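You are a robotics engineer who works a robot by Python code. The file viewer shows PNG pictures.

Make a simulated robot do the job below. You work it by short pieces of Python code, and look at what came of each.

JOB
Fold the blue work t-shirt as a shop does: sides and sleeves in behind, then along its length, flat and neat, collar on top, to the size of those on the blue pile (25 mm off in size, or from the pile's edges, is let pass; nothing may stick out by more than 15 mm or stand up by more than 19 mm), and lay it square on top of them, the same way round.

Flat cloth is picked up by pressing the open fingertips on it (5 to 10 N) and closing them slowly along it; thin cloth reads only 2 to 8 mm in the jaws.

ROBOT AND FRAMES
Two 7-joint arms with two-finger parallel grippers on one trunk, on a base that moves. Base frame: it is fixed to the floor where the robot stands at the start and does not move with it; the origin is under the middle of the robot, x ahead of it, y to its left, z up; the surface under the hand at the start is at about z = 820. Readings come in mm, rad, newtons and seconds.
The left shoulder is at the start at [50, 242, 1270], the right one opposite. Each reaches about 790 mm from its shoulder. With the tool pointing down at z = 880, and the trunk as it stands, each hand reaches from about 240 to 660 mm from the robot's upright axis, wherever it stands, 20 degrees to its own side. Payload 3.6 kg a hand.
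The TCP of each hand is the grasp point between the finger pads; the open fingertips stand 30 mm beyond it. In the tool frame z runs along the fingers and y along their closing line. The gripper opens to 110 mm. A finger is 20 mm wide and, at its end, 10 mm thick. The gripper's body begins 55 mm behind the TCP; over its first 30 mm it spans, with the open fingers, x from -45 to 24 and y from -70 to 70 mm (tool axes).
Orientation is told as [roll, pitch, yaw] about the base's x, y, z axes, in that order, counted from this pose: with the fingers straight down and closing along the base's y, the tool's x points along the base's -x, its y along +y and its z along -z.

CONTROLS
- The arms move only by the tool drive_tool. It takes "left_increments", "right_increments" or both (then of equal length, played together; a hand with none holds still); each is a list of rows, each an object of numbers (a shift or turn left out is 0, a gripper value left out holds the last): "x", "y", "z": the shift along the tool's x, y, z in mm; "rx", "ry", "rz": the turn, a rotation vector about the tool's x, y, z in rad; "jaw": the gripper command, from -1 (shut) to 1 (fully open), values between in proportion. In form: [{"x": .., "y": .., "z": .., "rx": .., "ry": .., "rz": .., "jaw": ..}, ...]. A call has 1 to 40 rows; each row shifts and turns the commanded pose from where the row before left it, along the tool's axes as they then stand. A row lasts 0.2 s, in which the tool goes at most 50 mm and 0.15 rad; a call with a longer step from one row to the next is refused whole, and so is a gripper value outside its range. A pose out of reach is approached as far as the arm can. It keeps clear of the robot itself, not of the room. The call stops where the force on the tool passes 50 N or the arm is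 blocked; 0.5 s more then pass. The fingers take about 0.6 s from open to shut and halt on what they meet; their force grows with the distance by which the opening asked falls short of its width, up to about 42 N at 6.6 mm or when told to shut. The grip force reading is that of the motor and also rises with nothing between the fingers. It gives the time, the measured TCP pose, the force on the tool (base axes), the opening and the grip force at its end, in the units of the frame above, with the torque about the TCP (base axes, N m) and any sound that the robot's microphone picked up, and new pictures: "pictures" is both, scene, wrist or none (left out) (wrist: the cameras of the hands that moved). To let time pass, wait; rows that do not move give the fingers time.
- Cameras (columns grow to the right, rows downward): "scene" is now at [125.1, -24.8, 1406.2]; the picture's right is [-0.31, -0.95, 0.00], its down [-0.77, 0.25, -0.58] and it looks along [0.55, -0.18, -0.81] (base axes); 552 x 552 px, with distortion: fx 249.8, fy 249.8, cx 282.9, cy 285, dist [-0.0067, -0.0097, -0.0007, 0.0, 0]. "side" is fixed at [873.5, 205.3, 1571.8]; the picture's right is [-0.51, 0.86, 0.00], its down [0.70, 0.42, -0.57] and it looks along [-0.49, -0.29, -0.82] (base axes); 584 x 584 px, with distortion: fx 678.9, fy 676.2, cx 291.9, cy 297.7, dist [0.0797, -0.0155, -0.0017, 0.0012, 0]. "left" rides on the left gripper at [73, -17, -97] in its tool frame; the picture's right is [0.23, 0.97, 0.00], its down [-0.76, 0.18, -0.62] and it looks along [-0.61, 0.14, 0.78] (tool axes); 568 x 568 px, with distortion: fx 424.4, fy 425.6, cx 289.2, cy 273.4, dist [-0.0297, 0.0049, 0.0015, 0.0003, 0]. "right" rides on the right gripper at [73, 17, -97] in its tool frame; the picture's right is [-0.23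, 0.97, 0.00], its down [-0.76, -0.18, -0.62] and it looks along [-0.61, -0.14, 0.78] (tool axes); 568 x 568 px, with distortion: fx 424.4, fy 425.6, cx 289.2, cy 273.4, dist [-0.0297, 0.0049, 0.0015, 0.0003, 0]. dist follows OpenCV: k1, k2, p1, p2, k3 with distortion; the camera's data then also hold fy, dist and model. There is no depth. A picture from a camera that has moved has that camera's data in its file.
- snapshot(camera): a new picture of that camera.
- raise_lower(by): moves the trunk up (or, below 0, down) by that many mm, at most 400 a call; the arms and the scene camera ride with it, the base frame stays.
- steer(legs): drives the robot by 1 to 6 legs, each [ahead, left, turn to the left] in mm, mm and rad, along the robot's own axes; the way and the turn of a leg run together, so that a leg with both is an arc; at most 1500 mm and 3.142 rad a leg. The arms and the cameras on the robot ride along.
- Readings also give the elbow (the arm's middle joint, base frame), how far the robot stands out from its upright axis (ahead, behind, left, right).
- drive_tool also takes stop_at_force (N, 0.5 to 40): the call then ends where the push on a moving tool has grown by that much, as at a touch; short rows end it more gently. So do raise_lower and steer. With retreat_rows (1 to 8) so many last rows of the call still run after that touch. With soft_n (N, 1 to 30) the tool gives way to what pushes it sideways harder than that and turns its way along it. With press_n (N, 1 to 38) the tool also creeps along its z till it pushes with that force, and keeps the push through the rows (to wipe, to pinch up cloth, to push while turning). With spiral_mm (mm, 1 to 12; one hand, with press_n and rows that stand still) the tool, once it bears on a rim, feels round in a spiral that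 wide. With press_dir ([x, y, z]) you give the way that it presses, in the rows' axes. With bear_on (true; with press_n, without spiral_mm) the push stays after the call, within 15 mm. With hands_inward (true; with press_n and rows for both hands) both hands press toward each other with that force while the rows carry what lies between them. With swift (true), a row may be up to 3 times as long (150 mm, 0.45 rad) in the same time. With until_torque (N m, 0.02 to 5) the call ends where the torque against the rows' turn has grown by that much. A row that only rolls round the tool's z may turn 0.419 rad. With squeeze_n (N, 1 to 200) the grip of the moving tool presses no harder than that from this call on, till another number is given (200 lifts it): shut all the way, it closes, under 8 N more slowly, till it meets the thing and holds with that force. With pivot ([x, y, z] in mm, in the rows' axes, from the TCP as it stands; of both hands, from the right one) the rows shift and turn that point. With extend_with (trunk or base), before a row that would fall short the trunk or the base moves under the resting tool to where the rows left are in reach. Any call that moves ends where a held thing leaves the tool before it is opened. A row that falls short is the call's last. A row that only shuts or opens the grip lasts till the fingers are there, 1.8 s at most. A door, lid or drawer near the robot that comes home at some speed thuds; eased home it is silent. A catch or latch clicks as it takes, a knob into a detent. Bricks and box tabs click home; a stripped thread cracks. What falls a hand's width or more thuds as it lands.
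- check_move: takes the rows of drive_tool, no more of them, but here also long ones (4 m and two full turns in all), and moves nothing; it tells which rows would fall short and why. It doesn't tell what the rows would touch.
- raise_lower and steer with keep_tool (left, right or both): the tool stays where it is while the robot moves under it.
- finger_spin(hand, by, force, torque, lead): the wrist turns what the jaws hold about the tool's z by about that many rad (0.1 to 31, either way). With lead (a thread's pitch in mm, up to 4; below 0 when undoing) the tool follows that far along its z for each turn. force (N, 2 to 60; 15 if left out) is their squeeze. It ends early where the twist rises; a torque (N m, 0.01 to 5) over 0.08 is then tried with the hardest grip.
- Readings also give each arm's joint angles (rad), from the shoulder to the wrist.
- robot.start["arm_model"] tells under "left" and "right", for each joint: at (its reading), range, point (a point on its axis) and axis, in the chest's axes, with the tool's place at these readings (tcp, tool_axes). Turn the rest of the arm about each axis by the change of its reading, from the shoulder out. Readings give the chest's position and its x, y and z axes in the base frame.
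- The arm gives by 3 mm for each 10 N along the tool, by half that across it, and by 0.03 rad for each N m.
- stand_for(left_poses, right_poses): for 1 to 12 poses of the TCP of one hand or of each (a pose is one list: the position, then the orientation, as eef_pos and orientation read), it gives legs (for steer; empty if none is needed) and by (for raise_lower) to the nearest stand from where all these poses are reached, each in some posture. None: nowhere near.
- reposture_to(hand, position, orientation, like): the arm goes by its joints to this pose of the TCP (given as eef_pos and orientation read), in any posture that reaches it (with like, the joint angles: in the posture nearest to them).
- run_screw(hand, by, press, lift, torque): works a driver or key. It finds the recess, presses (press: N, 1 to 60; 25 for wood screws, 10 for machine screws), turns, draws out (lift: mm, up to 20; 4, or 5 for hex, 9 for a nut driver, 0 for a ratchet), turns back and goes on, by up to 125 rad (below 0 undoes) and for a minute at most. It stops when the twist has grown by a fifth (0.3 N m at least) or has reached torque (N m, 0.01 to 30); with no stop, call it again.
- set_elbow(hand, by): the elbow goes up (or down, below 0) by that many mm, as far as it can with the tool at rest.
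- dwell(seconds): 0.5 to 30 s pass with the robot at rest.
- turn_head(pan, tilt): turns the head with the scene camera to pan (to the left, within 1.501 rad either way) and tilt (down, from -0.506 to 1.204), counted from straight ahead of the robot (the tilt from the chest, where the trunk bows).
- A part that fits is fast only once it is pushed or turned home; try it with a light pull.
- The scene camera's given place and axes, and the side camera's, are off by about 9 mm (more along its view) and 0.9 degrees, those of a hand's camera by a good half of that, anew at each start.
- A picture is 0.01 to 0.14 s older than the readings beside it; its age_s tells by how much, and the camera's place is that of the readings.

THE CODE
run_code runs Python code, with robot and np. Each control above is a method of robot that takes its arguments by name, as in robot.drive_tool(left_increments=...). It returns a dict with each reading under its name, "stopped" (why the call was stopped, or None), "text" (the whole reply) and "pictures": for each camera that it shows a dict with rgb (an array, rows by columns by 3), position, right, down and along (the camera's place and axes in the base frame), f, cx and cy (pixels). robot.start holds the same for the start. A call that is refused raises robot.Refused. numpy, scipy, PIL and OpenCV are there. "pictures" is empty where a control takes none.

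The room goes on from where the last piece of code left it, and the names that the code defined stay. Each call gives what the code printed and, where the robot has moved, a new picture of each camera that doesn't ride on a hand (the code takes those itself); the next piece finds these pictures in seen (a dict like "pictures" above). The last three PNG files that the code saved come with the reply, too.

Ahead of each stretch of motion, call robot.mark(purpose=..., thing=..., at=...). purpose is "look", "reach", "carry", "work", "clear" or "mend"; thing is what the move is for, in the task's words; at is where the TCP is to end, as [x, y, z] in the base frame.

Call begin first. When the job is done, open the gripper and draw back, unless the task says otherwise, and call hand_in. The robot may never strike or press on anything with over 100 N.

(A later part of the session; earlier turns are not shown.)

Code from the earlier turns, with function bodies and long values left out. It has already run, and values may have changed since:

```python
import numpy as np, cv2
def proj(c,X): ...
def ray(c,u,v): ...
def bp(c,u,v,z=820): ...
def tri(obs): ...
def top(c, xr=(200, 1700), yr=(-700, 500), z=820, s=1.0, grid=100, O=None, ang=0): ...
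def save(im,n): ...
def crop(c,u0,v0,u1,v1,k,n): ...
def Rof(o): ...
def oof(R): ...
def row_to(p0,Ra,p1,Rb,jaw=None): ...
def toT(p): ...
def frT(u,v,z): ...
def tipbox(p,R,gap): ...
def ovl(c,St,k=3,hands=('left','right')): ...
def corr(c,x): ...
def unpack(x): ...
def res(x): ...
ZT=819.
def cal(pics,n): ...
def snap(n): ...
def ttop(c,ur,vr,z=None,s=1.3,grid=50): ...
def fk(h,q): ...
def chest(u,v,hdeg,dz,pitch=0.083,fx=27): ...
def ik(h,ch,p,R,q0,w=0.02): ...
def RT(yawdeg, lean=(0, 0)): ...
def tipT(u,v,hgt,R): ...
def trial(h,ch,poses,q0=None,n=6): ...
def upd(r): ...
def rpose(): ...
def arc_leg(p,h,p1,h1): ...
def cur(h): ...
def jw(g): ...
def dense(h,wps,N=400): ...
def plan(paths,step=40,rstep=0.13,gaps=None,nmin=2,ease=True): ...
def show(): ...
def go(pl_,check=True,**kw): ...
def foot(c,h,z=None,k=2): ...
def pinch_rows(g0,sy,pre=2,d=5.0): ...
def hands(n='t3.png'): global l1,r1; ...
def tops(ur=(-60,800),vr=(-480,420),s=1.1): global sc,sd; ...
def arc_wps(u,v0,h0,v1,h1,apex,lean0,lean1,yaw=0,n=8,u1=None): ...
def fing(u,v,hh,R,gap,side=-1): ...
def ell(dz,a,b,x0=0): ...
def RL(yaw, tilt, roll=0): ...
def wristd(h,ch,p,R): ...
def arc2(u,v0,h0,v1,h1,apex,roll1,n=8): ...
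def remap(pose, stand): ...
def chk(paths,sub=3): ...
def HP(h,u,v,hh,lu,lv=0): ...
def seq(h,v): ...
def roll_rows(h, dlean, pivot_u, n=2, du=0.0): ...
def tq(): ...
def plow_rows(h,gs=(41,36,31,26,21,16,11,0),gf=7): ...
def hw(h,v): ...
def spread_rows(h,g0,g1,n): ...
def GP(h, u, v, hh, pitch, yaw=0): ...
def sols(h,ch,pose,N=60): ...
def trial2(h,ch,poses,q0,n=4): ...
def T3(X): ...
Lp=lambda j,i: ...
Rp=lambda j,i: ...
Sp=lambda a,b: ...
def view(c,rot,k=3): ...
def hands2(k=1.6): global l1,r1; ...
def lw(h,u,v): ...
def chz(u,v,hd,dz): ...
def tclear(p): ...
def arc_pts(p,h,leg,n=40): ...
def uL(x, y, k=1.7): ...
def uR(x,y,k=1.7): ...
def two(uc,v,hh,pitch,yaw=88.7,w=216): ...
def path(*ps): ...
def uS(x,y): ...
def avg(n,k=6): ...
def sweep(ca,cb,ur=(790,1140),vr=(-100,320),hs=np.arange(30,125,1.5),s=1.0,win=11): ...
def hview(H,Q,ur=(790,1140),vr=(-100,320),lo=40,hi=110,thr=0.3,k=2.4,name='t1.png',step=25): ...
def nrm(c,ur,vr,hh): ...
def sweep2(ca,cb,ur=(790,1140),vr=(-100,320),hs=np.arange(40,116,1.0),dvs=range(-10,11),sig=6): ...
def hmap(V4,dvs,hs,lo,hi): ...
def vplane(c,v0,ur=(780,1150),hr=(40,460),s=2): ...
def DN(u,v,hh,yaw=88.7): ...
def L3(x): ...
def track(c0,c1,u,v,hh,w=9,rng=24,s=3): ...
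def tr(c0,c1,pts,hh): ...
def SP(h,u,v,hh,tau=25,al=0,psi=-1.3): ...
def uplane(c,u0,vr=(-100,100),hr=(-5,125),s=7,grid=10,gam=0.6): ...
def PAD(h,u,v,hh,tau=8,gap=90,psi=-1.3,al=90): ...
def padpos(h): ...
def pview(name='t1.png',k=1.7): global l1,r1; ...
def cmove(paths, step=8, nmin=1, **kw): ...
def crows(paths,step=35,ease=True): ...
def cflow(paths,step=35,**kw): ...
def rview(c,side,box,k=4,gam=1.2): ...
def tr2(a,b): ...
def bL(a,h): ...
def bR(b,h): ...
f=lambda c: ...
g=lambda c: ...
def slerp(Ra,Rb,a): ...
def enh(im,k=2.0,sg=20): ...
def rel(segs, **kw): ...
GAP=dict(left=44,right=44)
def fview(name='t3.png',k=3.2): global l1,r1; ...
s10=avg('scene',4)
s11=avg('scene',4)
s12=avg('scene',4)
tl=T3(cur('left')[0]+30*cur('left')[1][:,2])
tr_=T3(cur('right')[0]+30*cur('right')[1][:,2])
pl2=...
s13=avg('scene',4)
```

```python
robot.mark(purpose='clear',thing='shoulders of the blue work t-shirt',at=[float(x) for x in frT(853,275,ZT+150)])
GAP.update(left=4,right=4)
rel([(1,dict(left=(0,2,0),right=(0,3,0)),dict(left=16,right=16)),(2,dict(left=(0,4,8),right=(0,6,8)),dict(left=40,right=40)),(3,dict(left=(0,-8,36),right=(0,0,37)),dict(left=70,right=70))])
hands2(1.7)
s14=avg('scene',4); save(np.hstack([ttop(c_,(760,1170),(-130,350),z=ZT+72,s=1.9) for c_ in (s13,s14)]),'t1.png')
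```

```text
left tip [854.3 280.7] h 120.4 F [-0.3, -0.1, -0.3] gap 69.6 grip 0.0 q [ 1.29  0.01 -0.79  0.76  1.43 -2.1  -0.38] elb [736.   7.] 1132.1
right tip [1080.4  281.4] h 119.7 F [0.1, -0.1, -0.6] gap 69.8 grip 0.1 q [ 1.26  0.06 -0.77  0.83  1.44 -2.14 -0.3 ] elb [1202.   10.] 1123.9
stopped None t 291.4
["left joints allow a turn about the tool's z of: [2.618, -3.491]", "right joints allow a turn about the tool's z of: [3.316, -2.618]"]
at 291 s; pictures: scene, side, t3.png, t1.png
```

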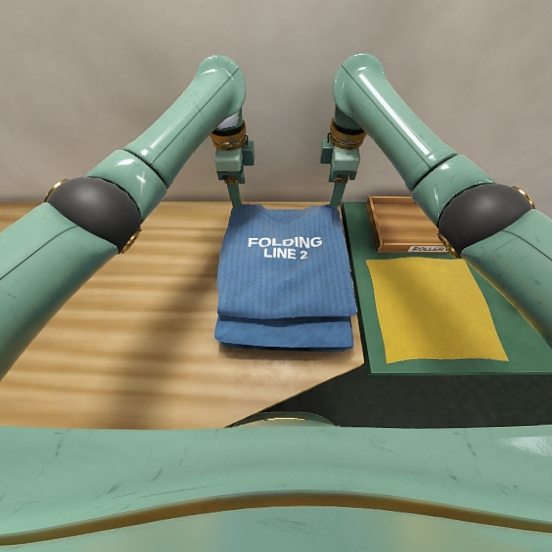

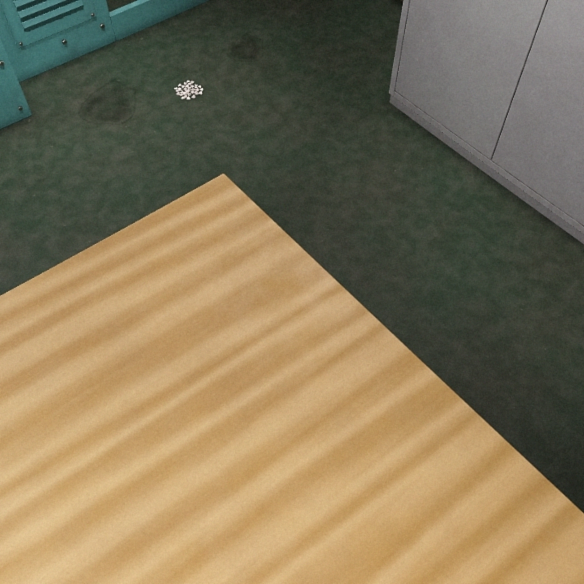

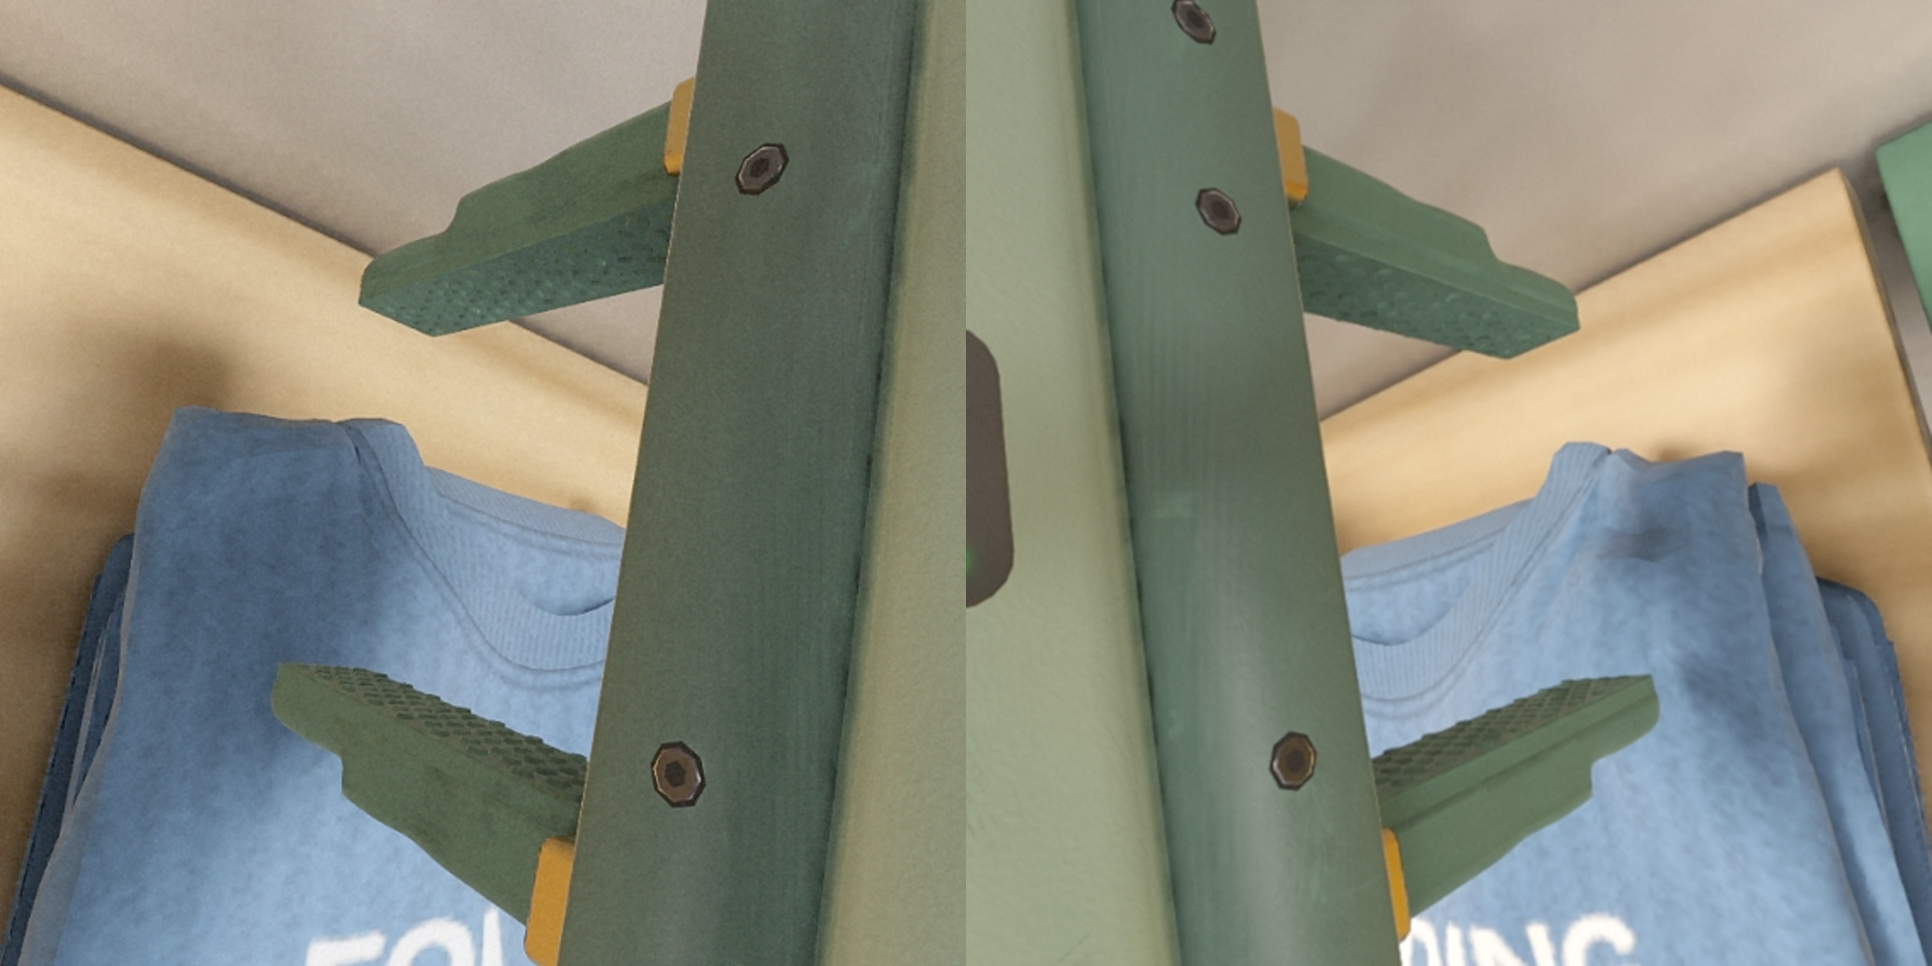

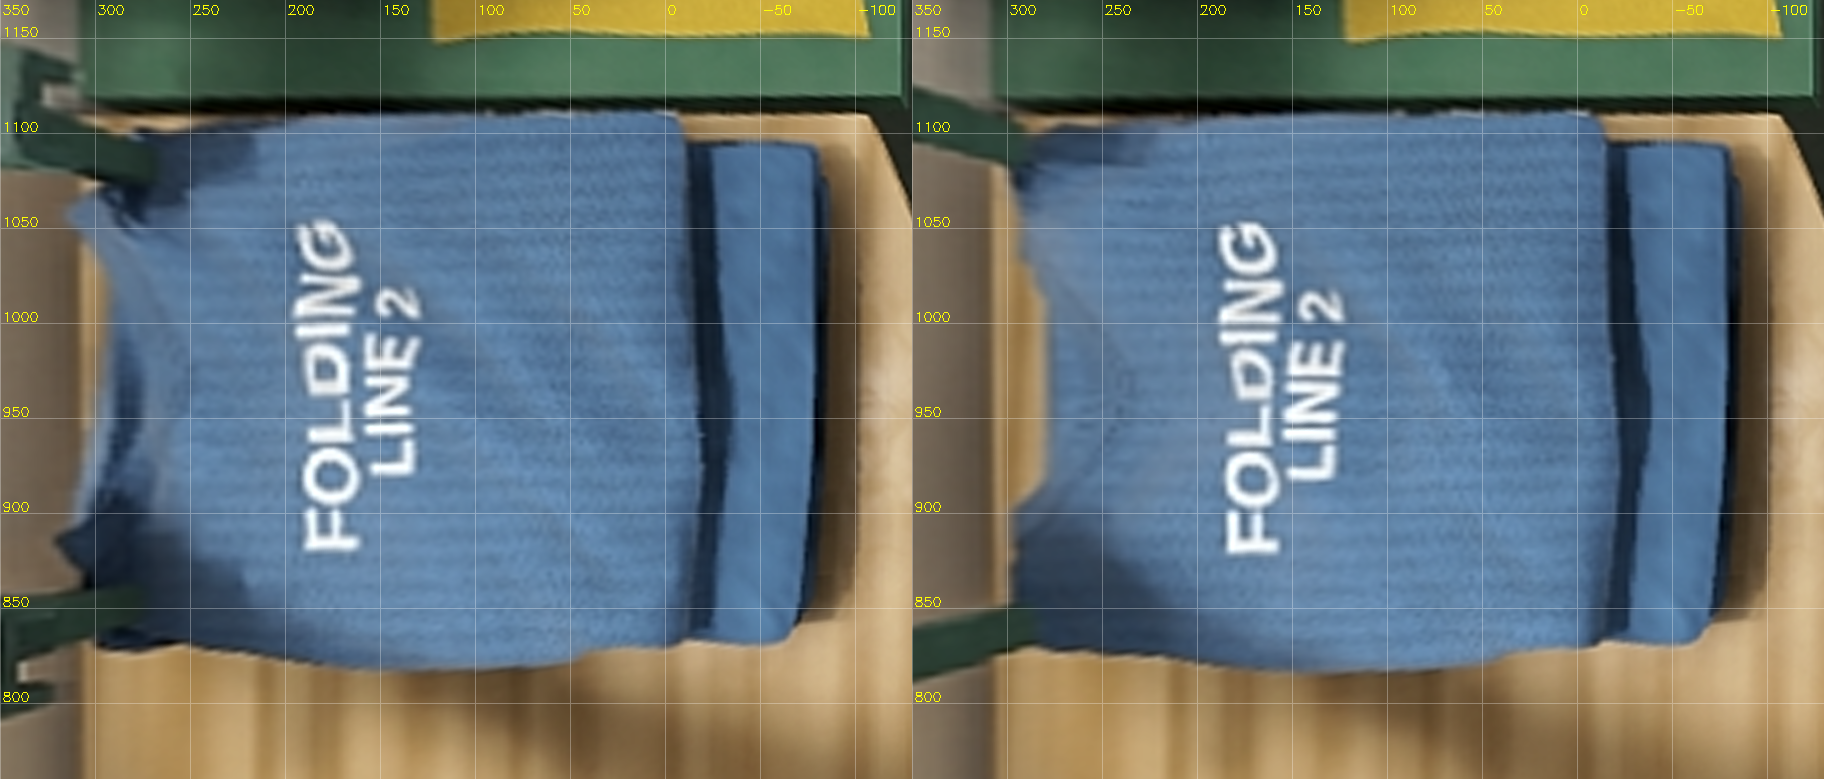

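```python
Gf=dict(left=GP('left',878,-11,104,3,88.7),right=GP('right',1050,-9,104,3,88.7))
robot.mark(purpose='reach',thing='length fold of the blue work t-shirt',at=[float(x) for x in frT(878,-11,ZT+98)])
pl3=plan(dict(left=[GP('left',868,120,128,3,88.7),Gf['left']],right=[GP('right',1063,120,128,3,88.7),Gf['right']]),step=40,gaps=dict(left=50,right=50))
go(pl3); GAP.update(left=50,right=50)
hands2(1.7)
l1,r1=avg('left',5),avg('right',5)
save(enh(np.hstack([ttop(l1,(810,990),(-90,50),z=ZT+72,s=5,grid=10),ttop(r1,(940,1120),(-90,50),z=ZT+72,s=5,grid=10)]),1.4),'t1.png')
```

```text
left tip [878.2 -10.5] h 102.7 F [-0.4, 0.1, -0.1] gap 49.7 grip 0.0 q [ 1.03  0.48 -1.24  2.22  1.96 -2.42  0.86] elb [601. -56.] 1062.9
right tip [1051.1   -9.2] h 103.4 F [0.4, -0.1, -0.4] gap 49.9 grip 0.1 q [ 1.04  0.5  -1.25  2.23  1.96 -2.4   0.92] elb [1329.  -47.] 1068.1
stopped None t 294.0
["left joints allow a turn about the tool's z of: [4.014, -2.269]", "right joints allow a turn about the tool's z of: [2.269, -4.189]"]
at 294 s; pictures: scene, side, t3.png, t1.png
```

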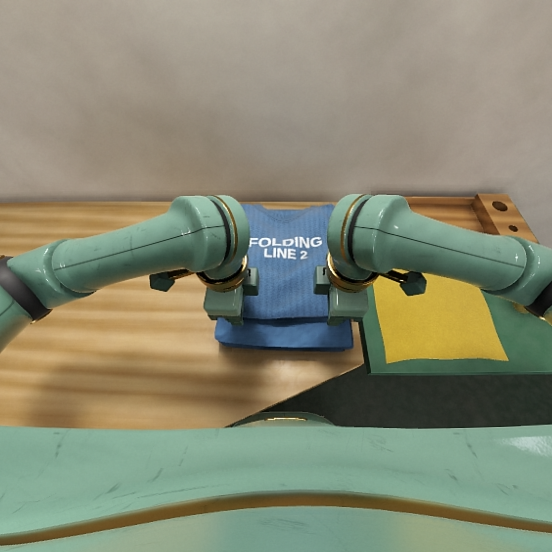

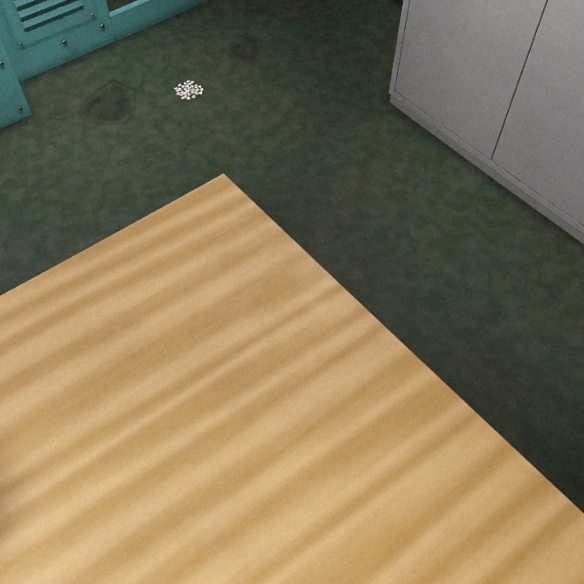

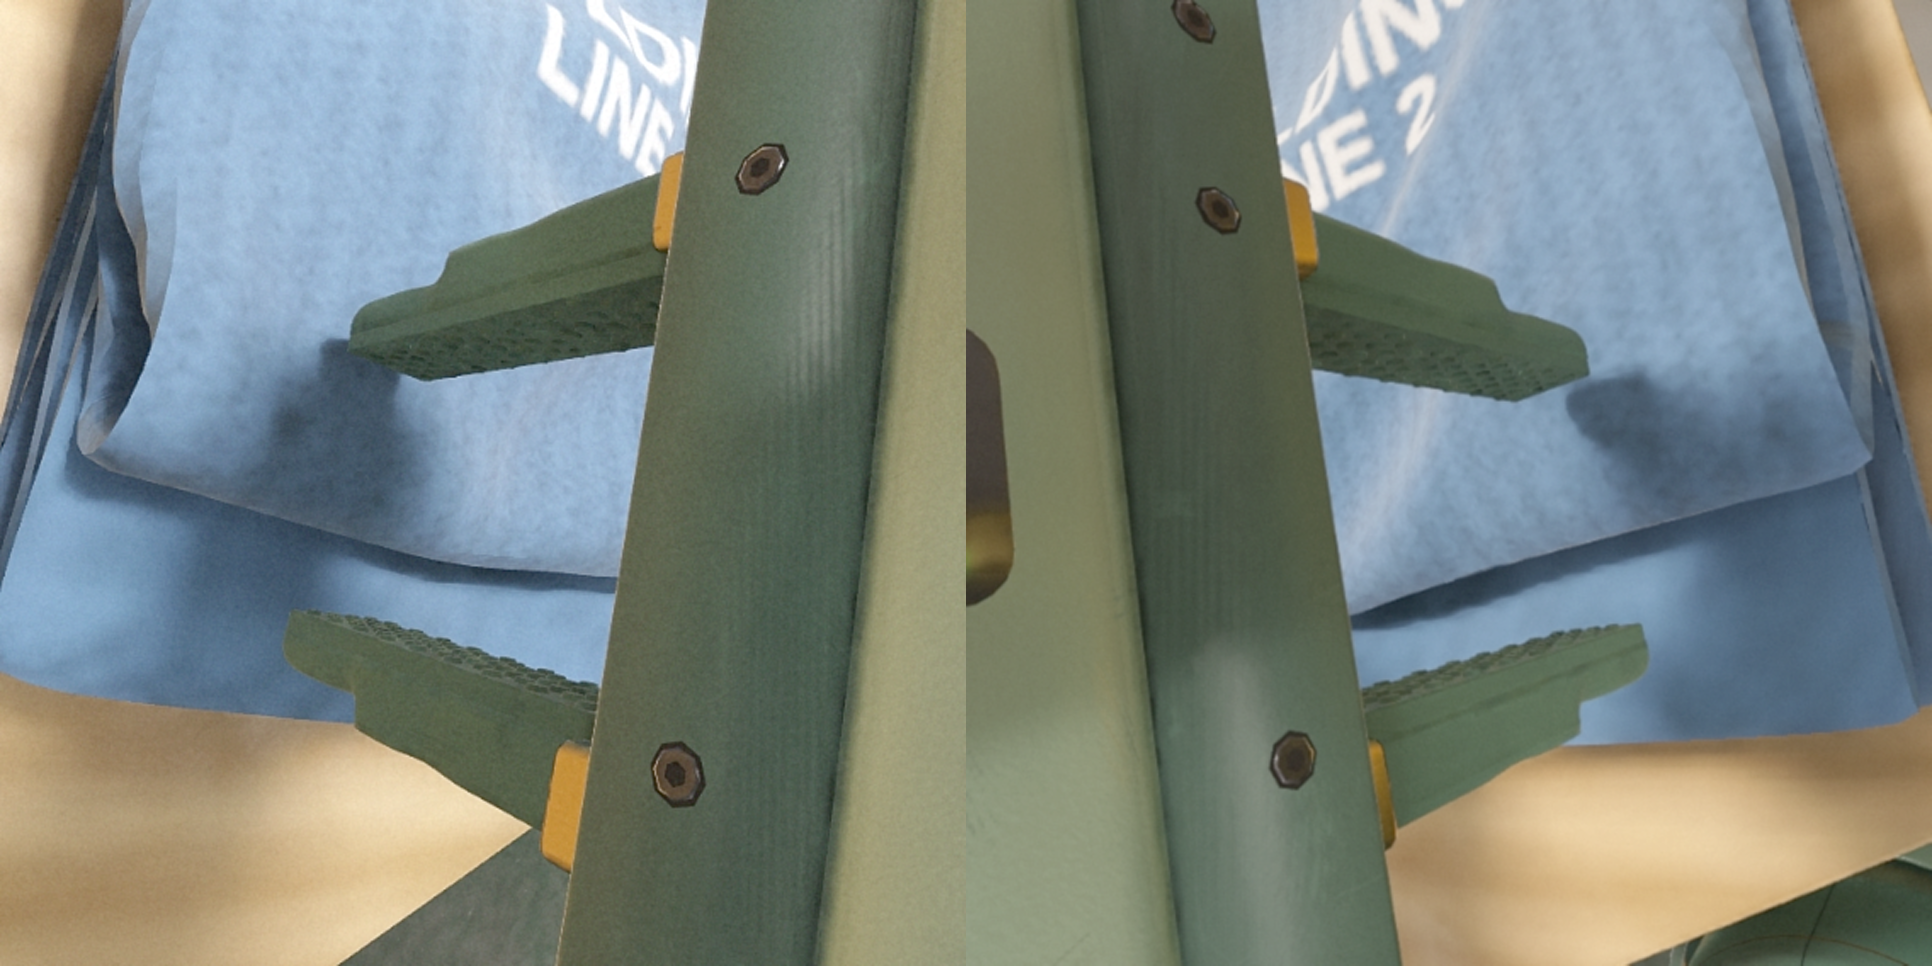

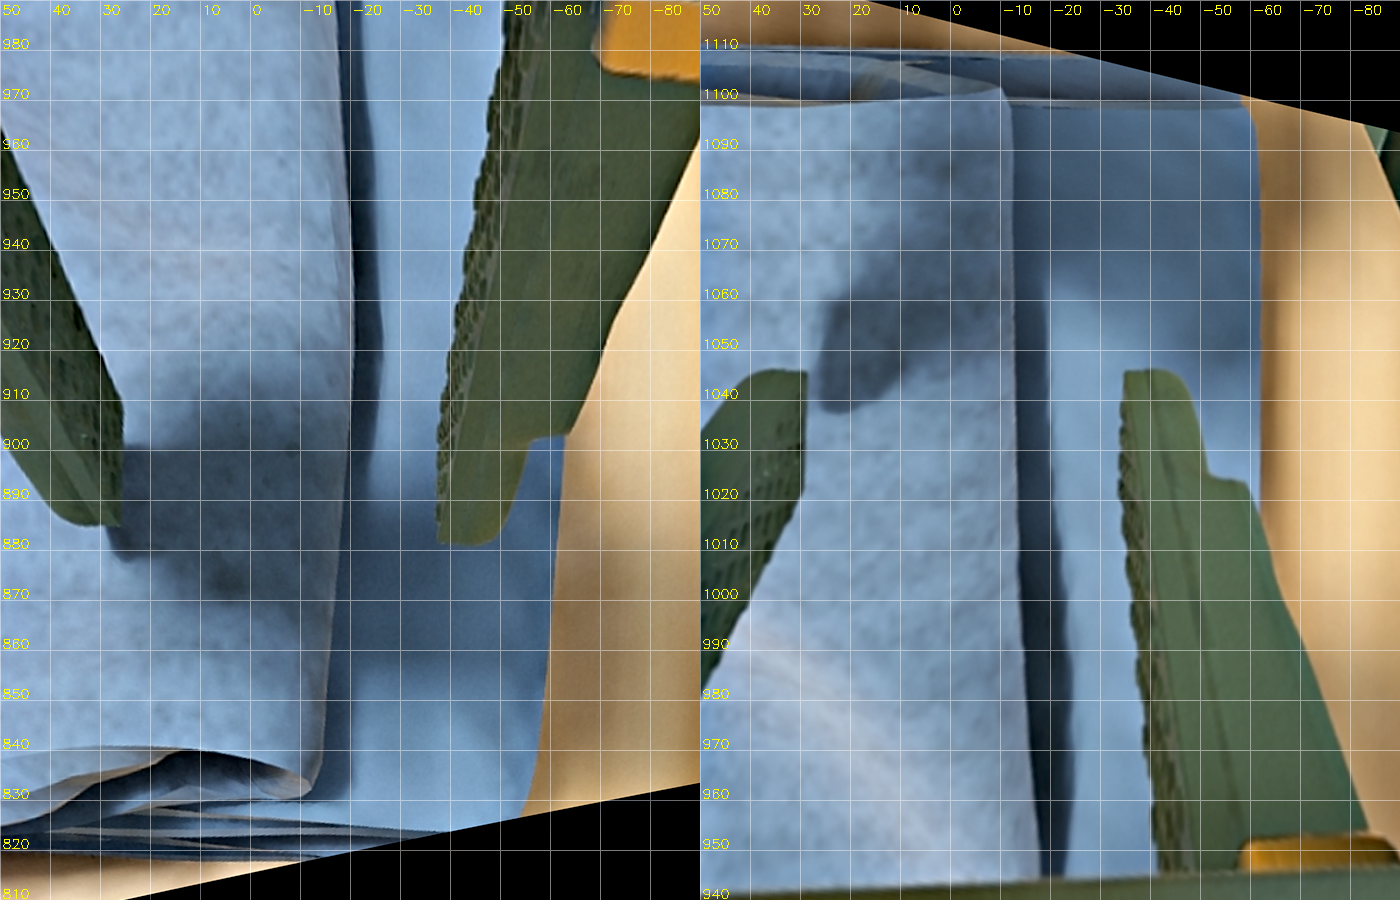

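```python
rel([(3,dict(left=(0,0,-24),right=(0,3,-26)),None),(4,dict(left=(0,0,-10),right=(0,0,-11)),None)])
fview()
```

```text
left tip [878.4 -10.7] h 69.3 F [-0.6, 0.0, 2.0] gap 49.7 grip 0.0 q [ 0.91  0.48 -1.22  2.17  1.81 -2.38  0.75] elb [602. -77.] 1036.0
right tip [1050.3   -6.4] h 67.2 F [0.6, -0.2, 0.8] gap 49.9 grip 0.6 q [ 0.9   0.48 -1.22  2.17  1.8  -2.39  0.81] elb [1326.  -71.] 1035.9
stopped None t 295.8
["left joints allow a turn about the tool's z of: [3.84, -2.269]", "right joints allow a turn about the tool's z of: [2.269, -4.014]"]
at 296 s; pictures: scene, side, t3.png
```

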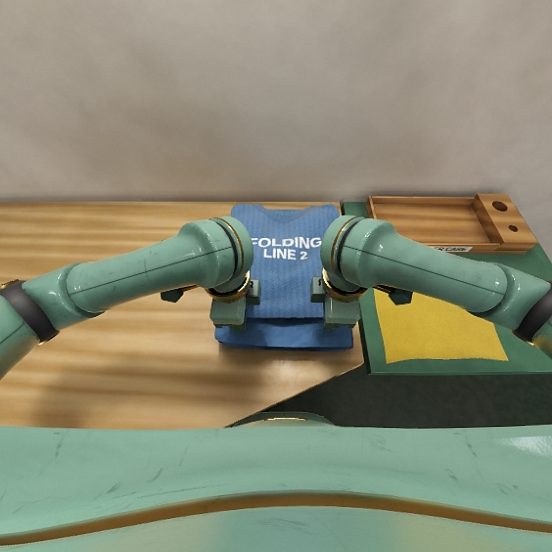

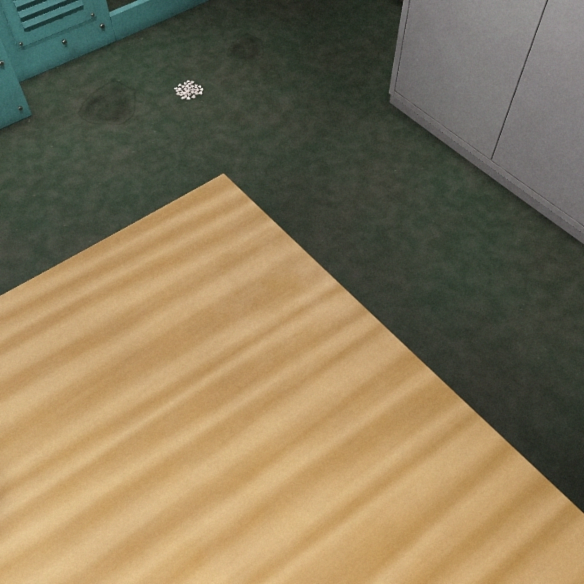

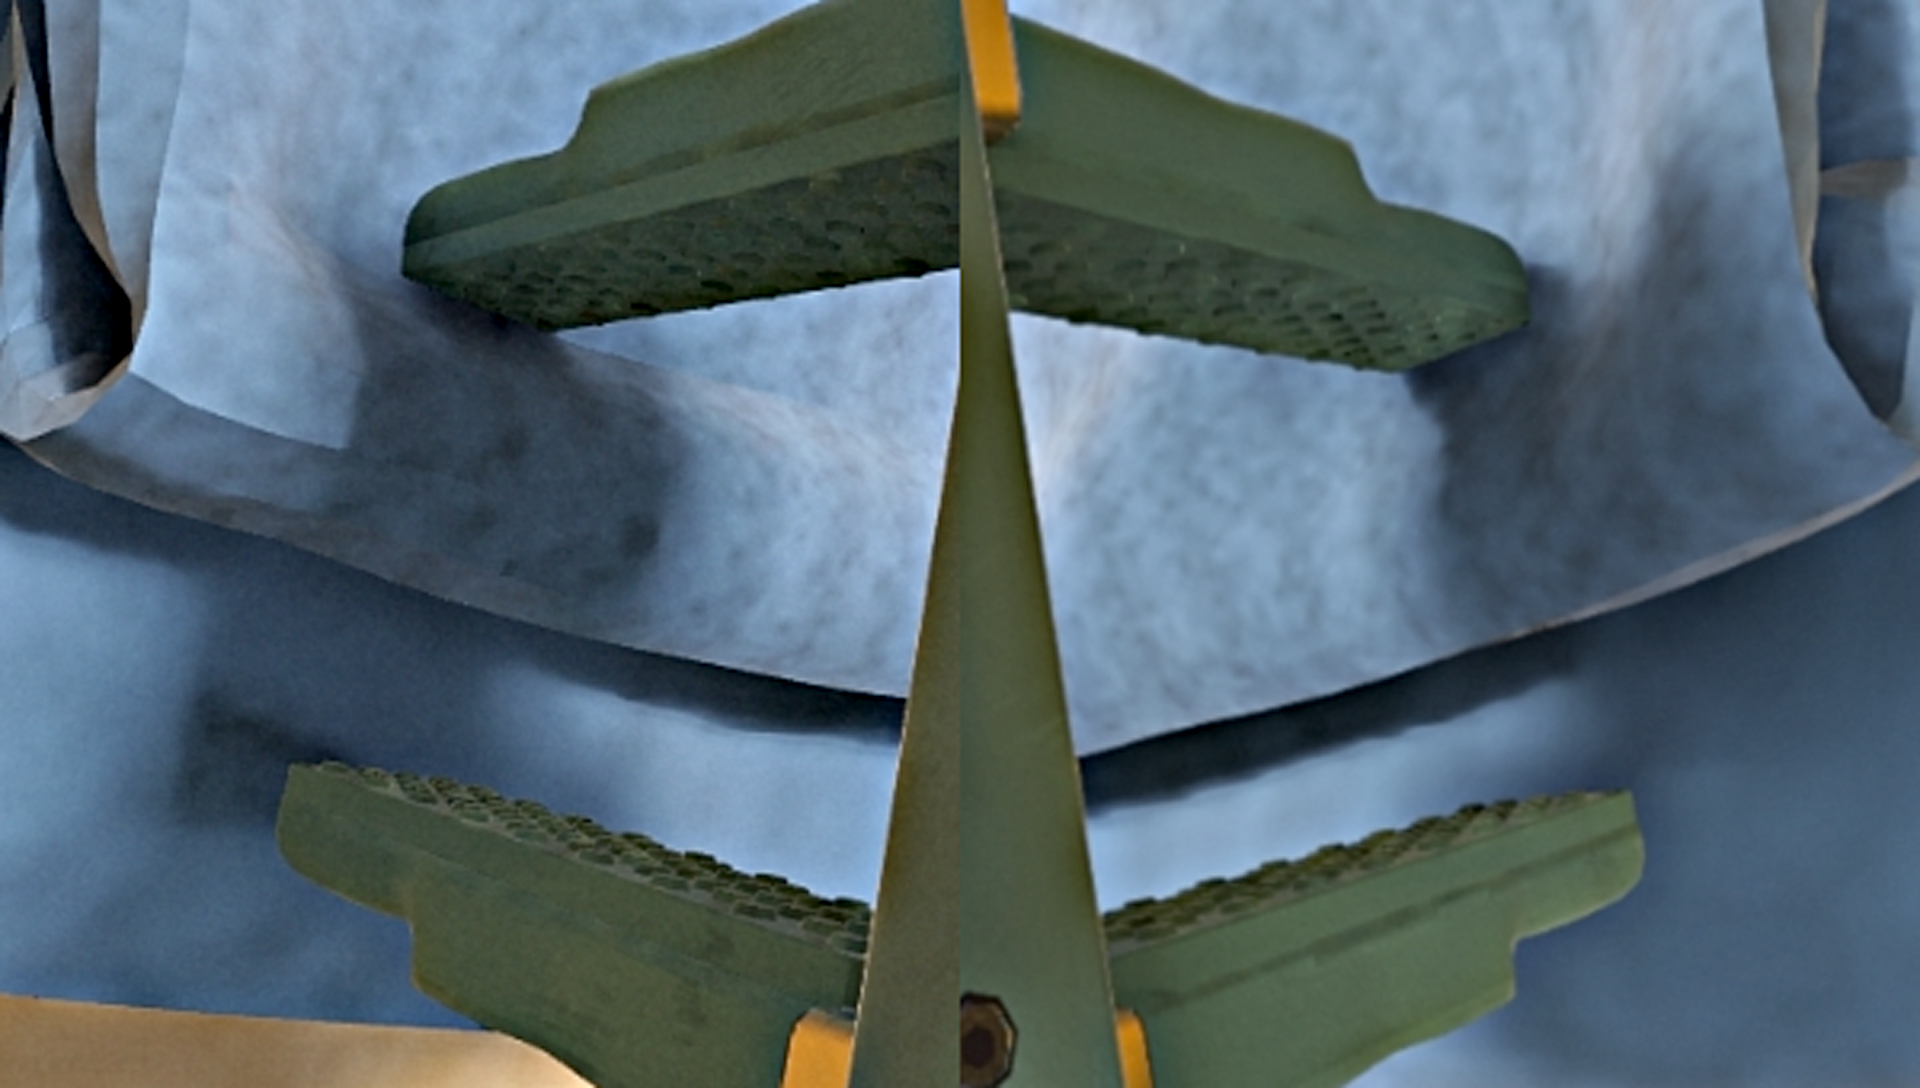

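```python
go(plan(dict(left=[GP('left',878.4,-10.7,65.8,8,88.7)],right=[GP('right',1050.3,-6.4,62.8,8,88.7)]),step=3,rstep=0.04,ease=False))
rel([(5,dict(left=(0.3,13,1.8),right=(0.3,13,1.8)),dict(left=24,right=24))])
fview()
```

```text
left tip [878.4 -10.2] h 66.5 F [-0.2, 0.1, 2.7] gap 49.7 grip 0.3 q [ 0.86  0.48 -1.23  2.22  1.7  -2.41  0.77] elb [602. -86.] 1026.1
right tip [1050.4   -6.3] h 63.2 F [0.8, 0.0, 1.9] gap 49.9 grip 0.3 q [ 0.86  0.49 -1.23  2.22  1.68 -2.39  0.81] elb [1327.  -80.] 1027.0
stopped None t 296.8
["left joints allow a turn about the tool's z of: [3.84, -2.269]", "right joints allow a turn about the tool's z of: [2.094, -3.84]"]
left tip [878.3   1.2] h 68.2 F [-0.8, -1.7, 2.5] gap 24.2 grip 0.1 q [ 0.87  0.47 -1.21  2.19  1.7  -2.4   0.73] elb [603. -84.] 1028.0
right tip [1050.4    5.7] h 64.9 F [-0.3, -1.7, 1.6] gap 22.3 grip 0.4 q [ 0.86  0.48 -1.19  2.18  1.69 -2.4   0.77] elb [1325.  -79.] 1026.0
stopped None t 298.5
["left joints allow a turn about the tool's z of: [3.84, -2.269]", "right joints allow a turn about the tool's z of: [2.269, -3.84]"]
at 299 s; pictures: scene, side, t3.png
```

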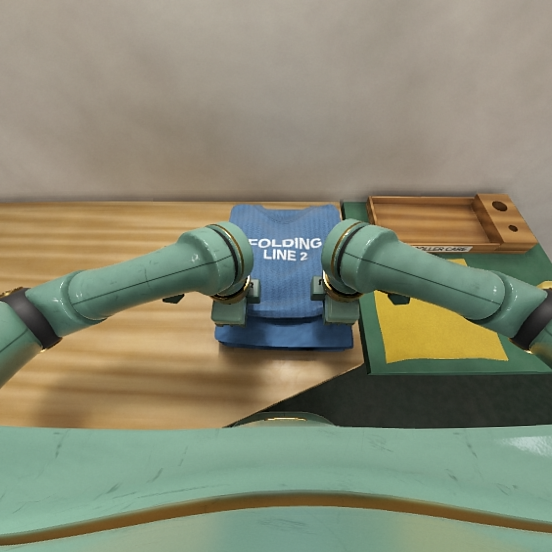

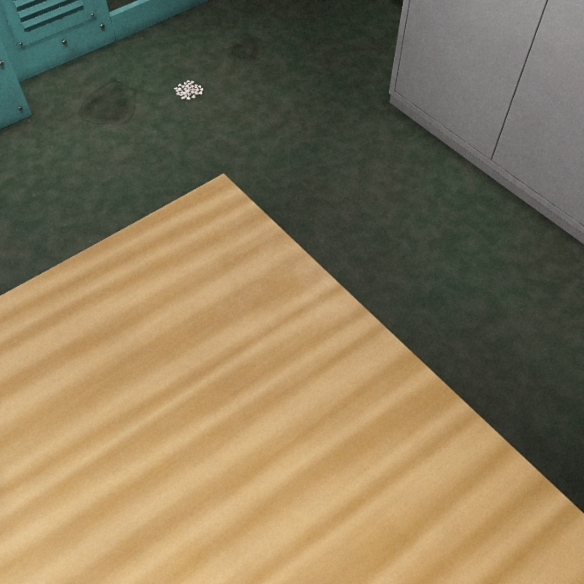

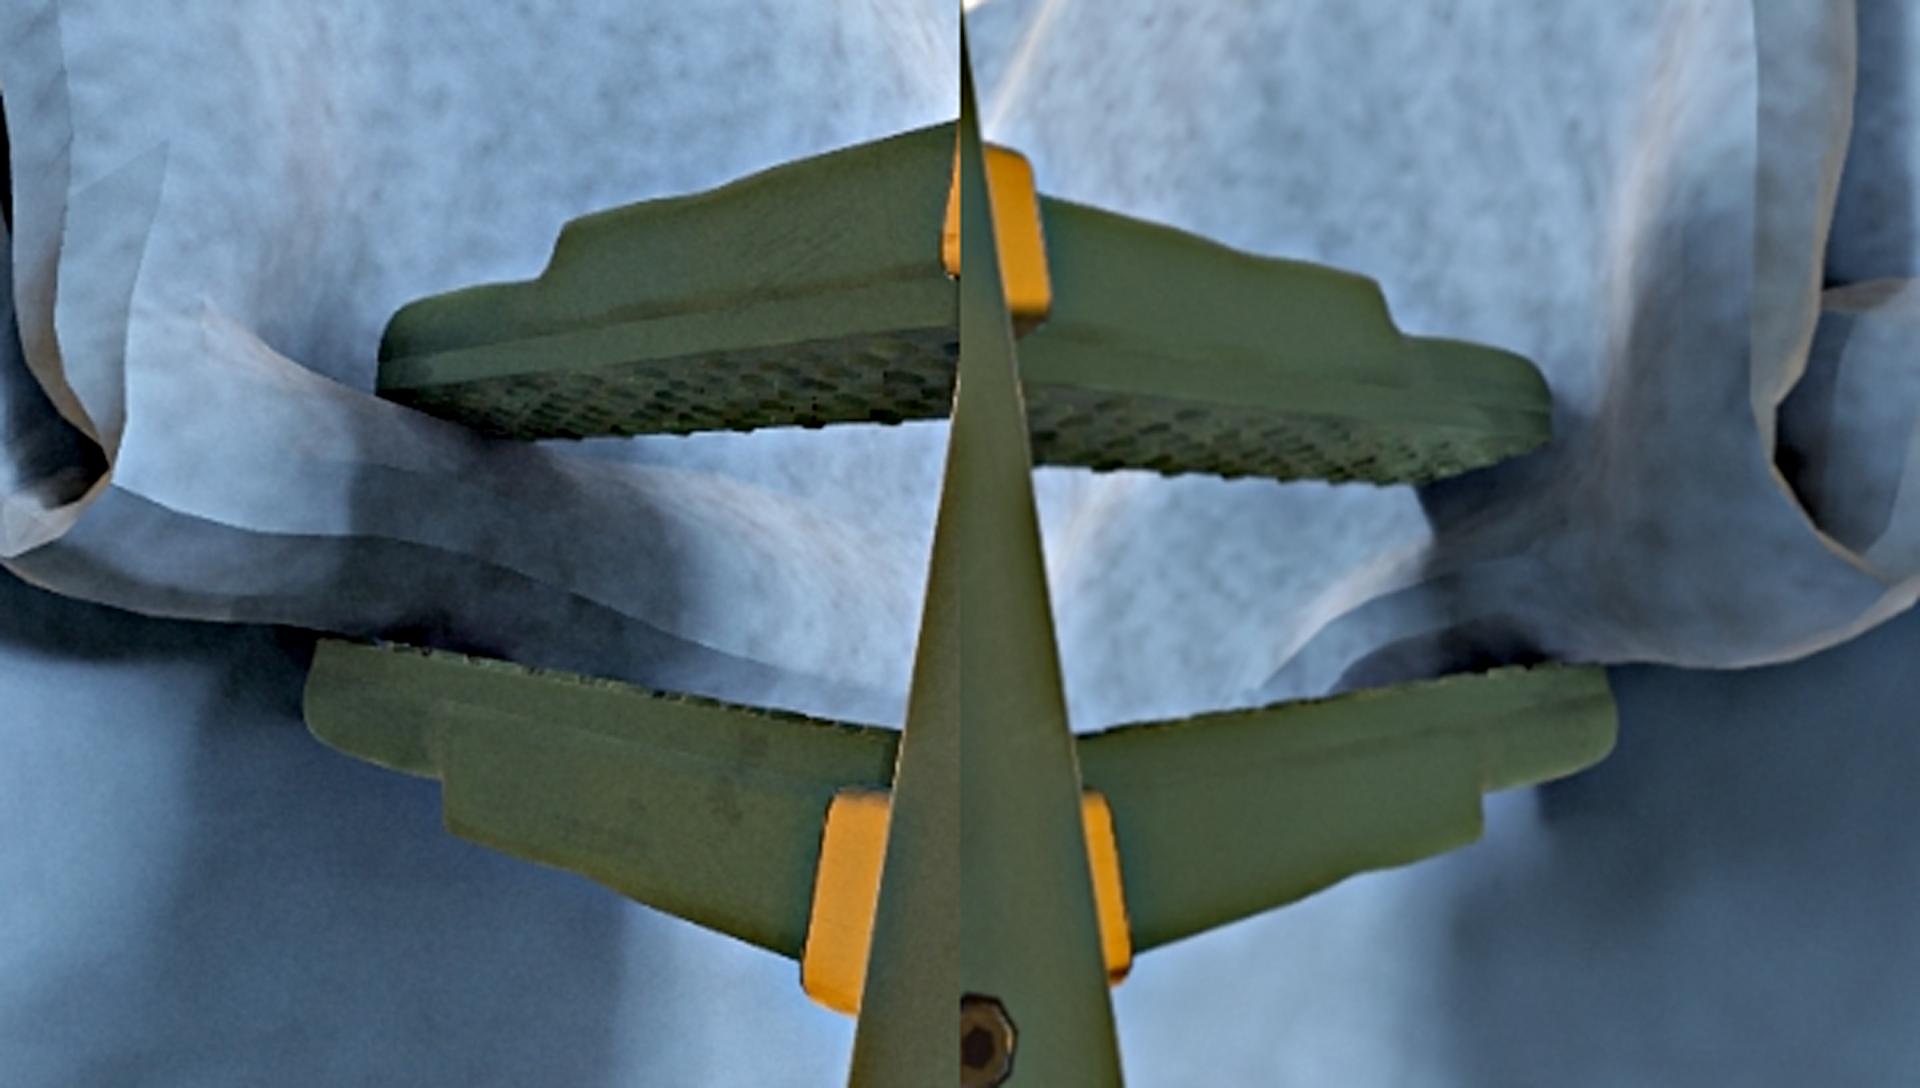

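```python
rel([(3,dict(left=(0,3,-0.8),right=(0,2,-0.8)),dict(left=13,right=13)),(1,dict(left=(0,0,0),right=(0,0,0)),dict(left=0,right=0)),(1,dict(left=(0,0,0),right=(0,0,0)),None)],squeeze_n=16)
s15=avg('scene',4)
robot.mark(purpose='carry',thing='blue work t-shirt: pull it square onto the pile',at=[float(x) for x in frT(875,-42,ZT+100)])
rel([(4,dict(left=(-1,-16,9),right=(-1,-18,10)),None)])
fview()
s16=avg('scene',4); save(np.hstack([ttop(c_,(760,1170),(-130,350),z=ZT+72,s=1.9) for c_ in (s15,s16)]),'t1.png')
```

```text
left tip [878.1   4.8] h 68.6 F [-0.6, -1.1, 3.1] gap 12.7 grip 5.4 q [ 0.88  0.47 -1.2   2.18  1.7  -2.4   0.72] elb [604. -82.] 1028.9
right tip [1050.     6.9] h 65.5 F [-0.7, -1.4, 2.2] gap 12.2 grip 3.3 q [ 0.86  0.48 -1.19  2.18  1.7  -2.4   0.76] elb [1325.  -79.] 1027.0
stopped stopped in row 3 (right hand): the held thing left the tool; the commanded pose is now the measured one t 300.1
["left joints allow a turn about the tool's z of: [3.84, -2.269]", "right joints allow a turn about the tool's z of: [2.269, -3.84]", 'stopped in row 3 (right hand): the held thing left the tool; the commanded pose is now the measured one']
left tip [877.6 -10.2] h 77.4 F [0.2, 0.5, -0.3] gap 12.0 grip 1.8 q [ 0.91  0.48 -1.24  2.24  1.75 -2.42  0.81] elb [600. -77.] 1037.1
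right tip [1049.6   -9.7] h 74.8 F [0.4, 0.1, -0.5] gap 11.8 grip 0.4 q [ 0.9   0.49 -1.24  2.24  1.75 -2.42  0.87] elb [1328.  -72.] 1034.8
stopped None t 301.2
["left joints allow a turn about the tool's z of: [3.84, -2.269]", "right joints allow a turn about the tool's z of: [2.094, -4.014]"]
at 301 s; pictures: scene, side, t3.png, t1.png
```

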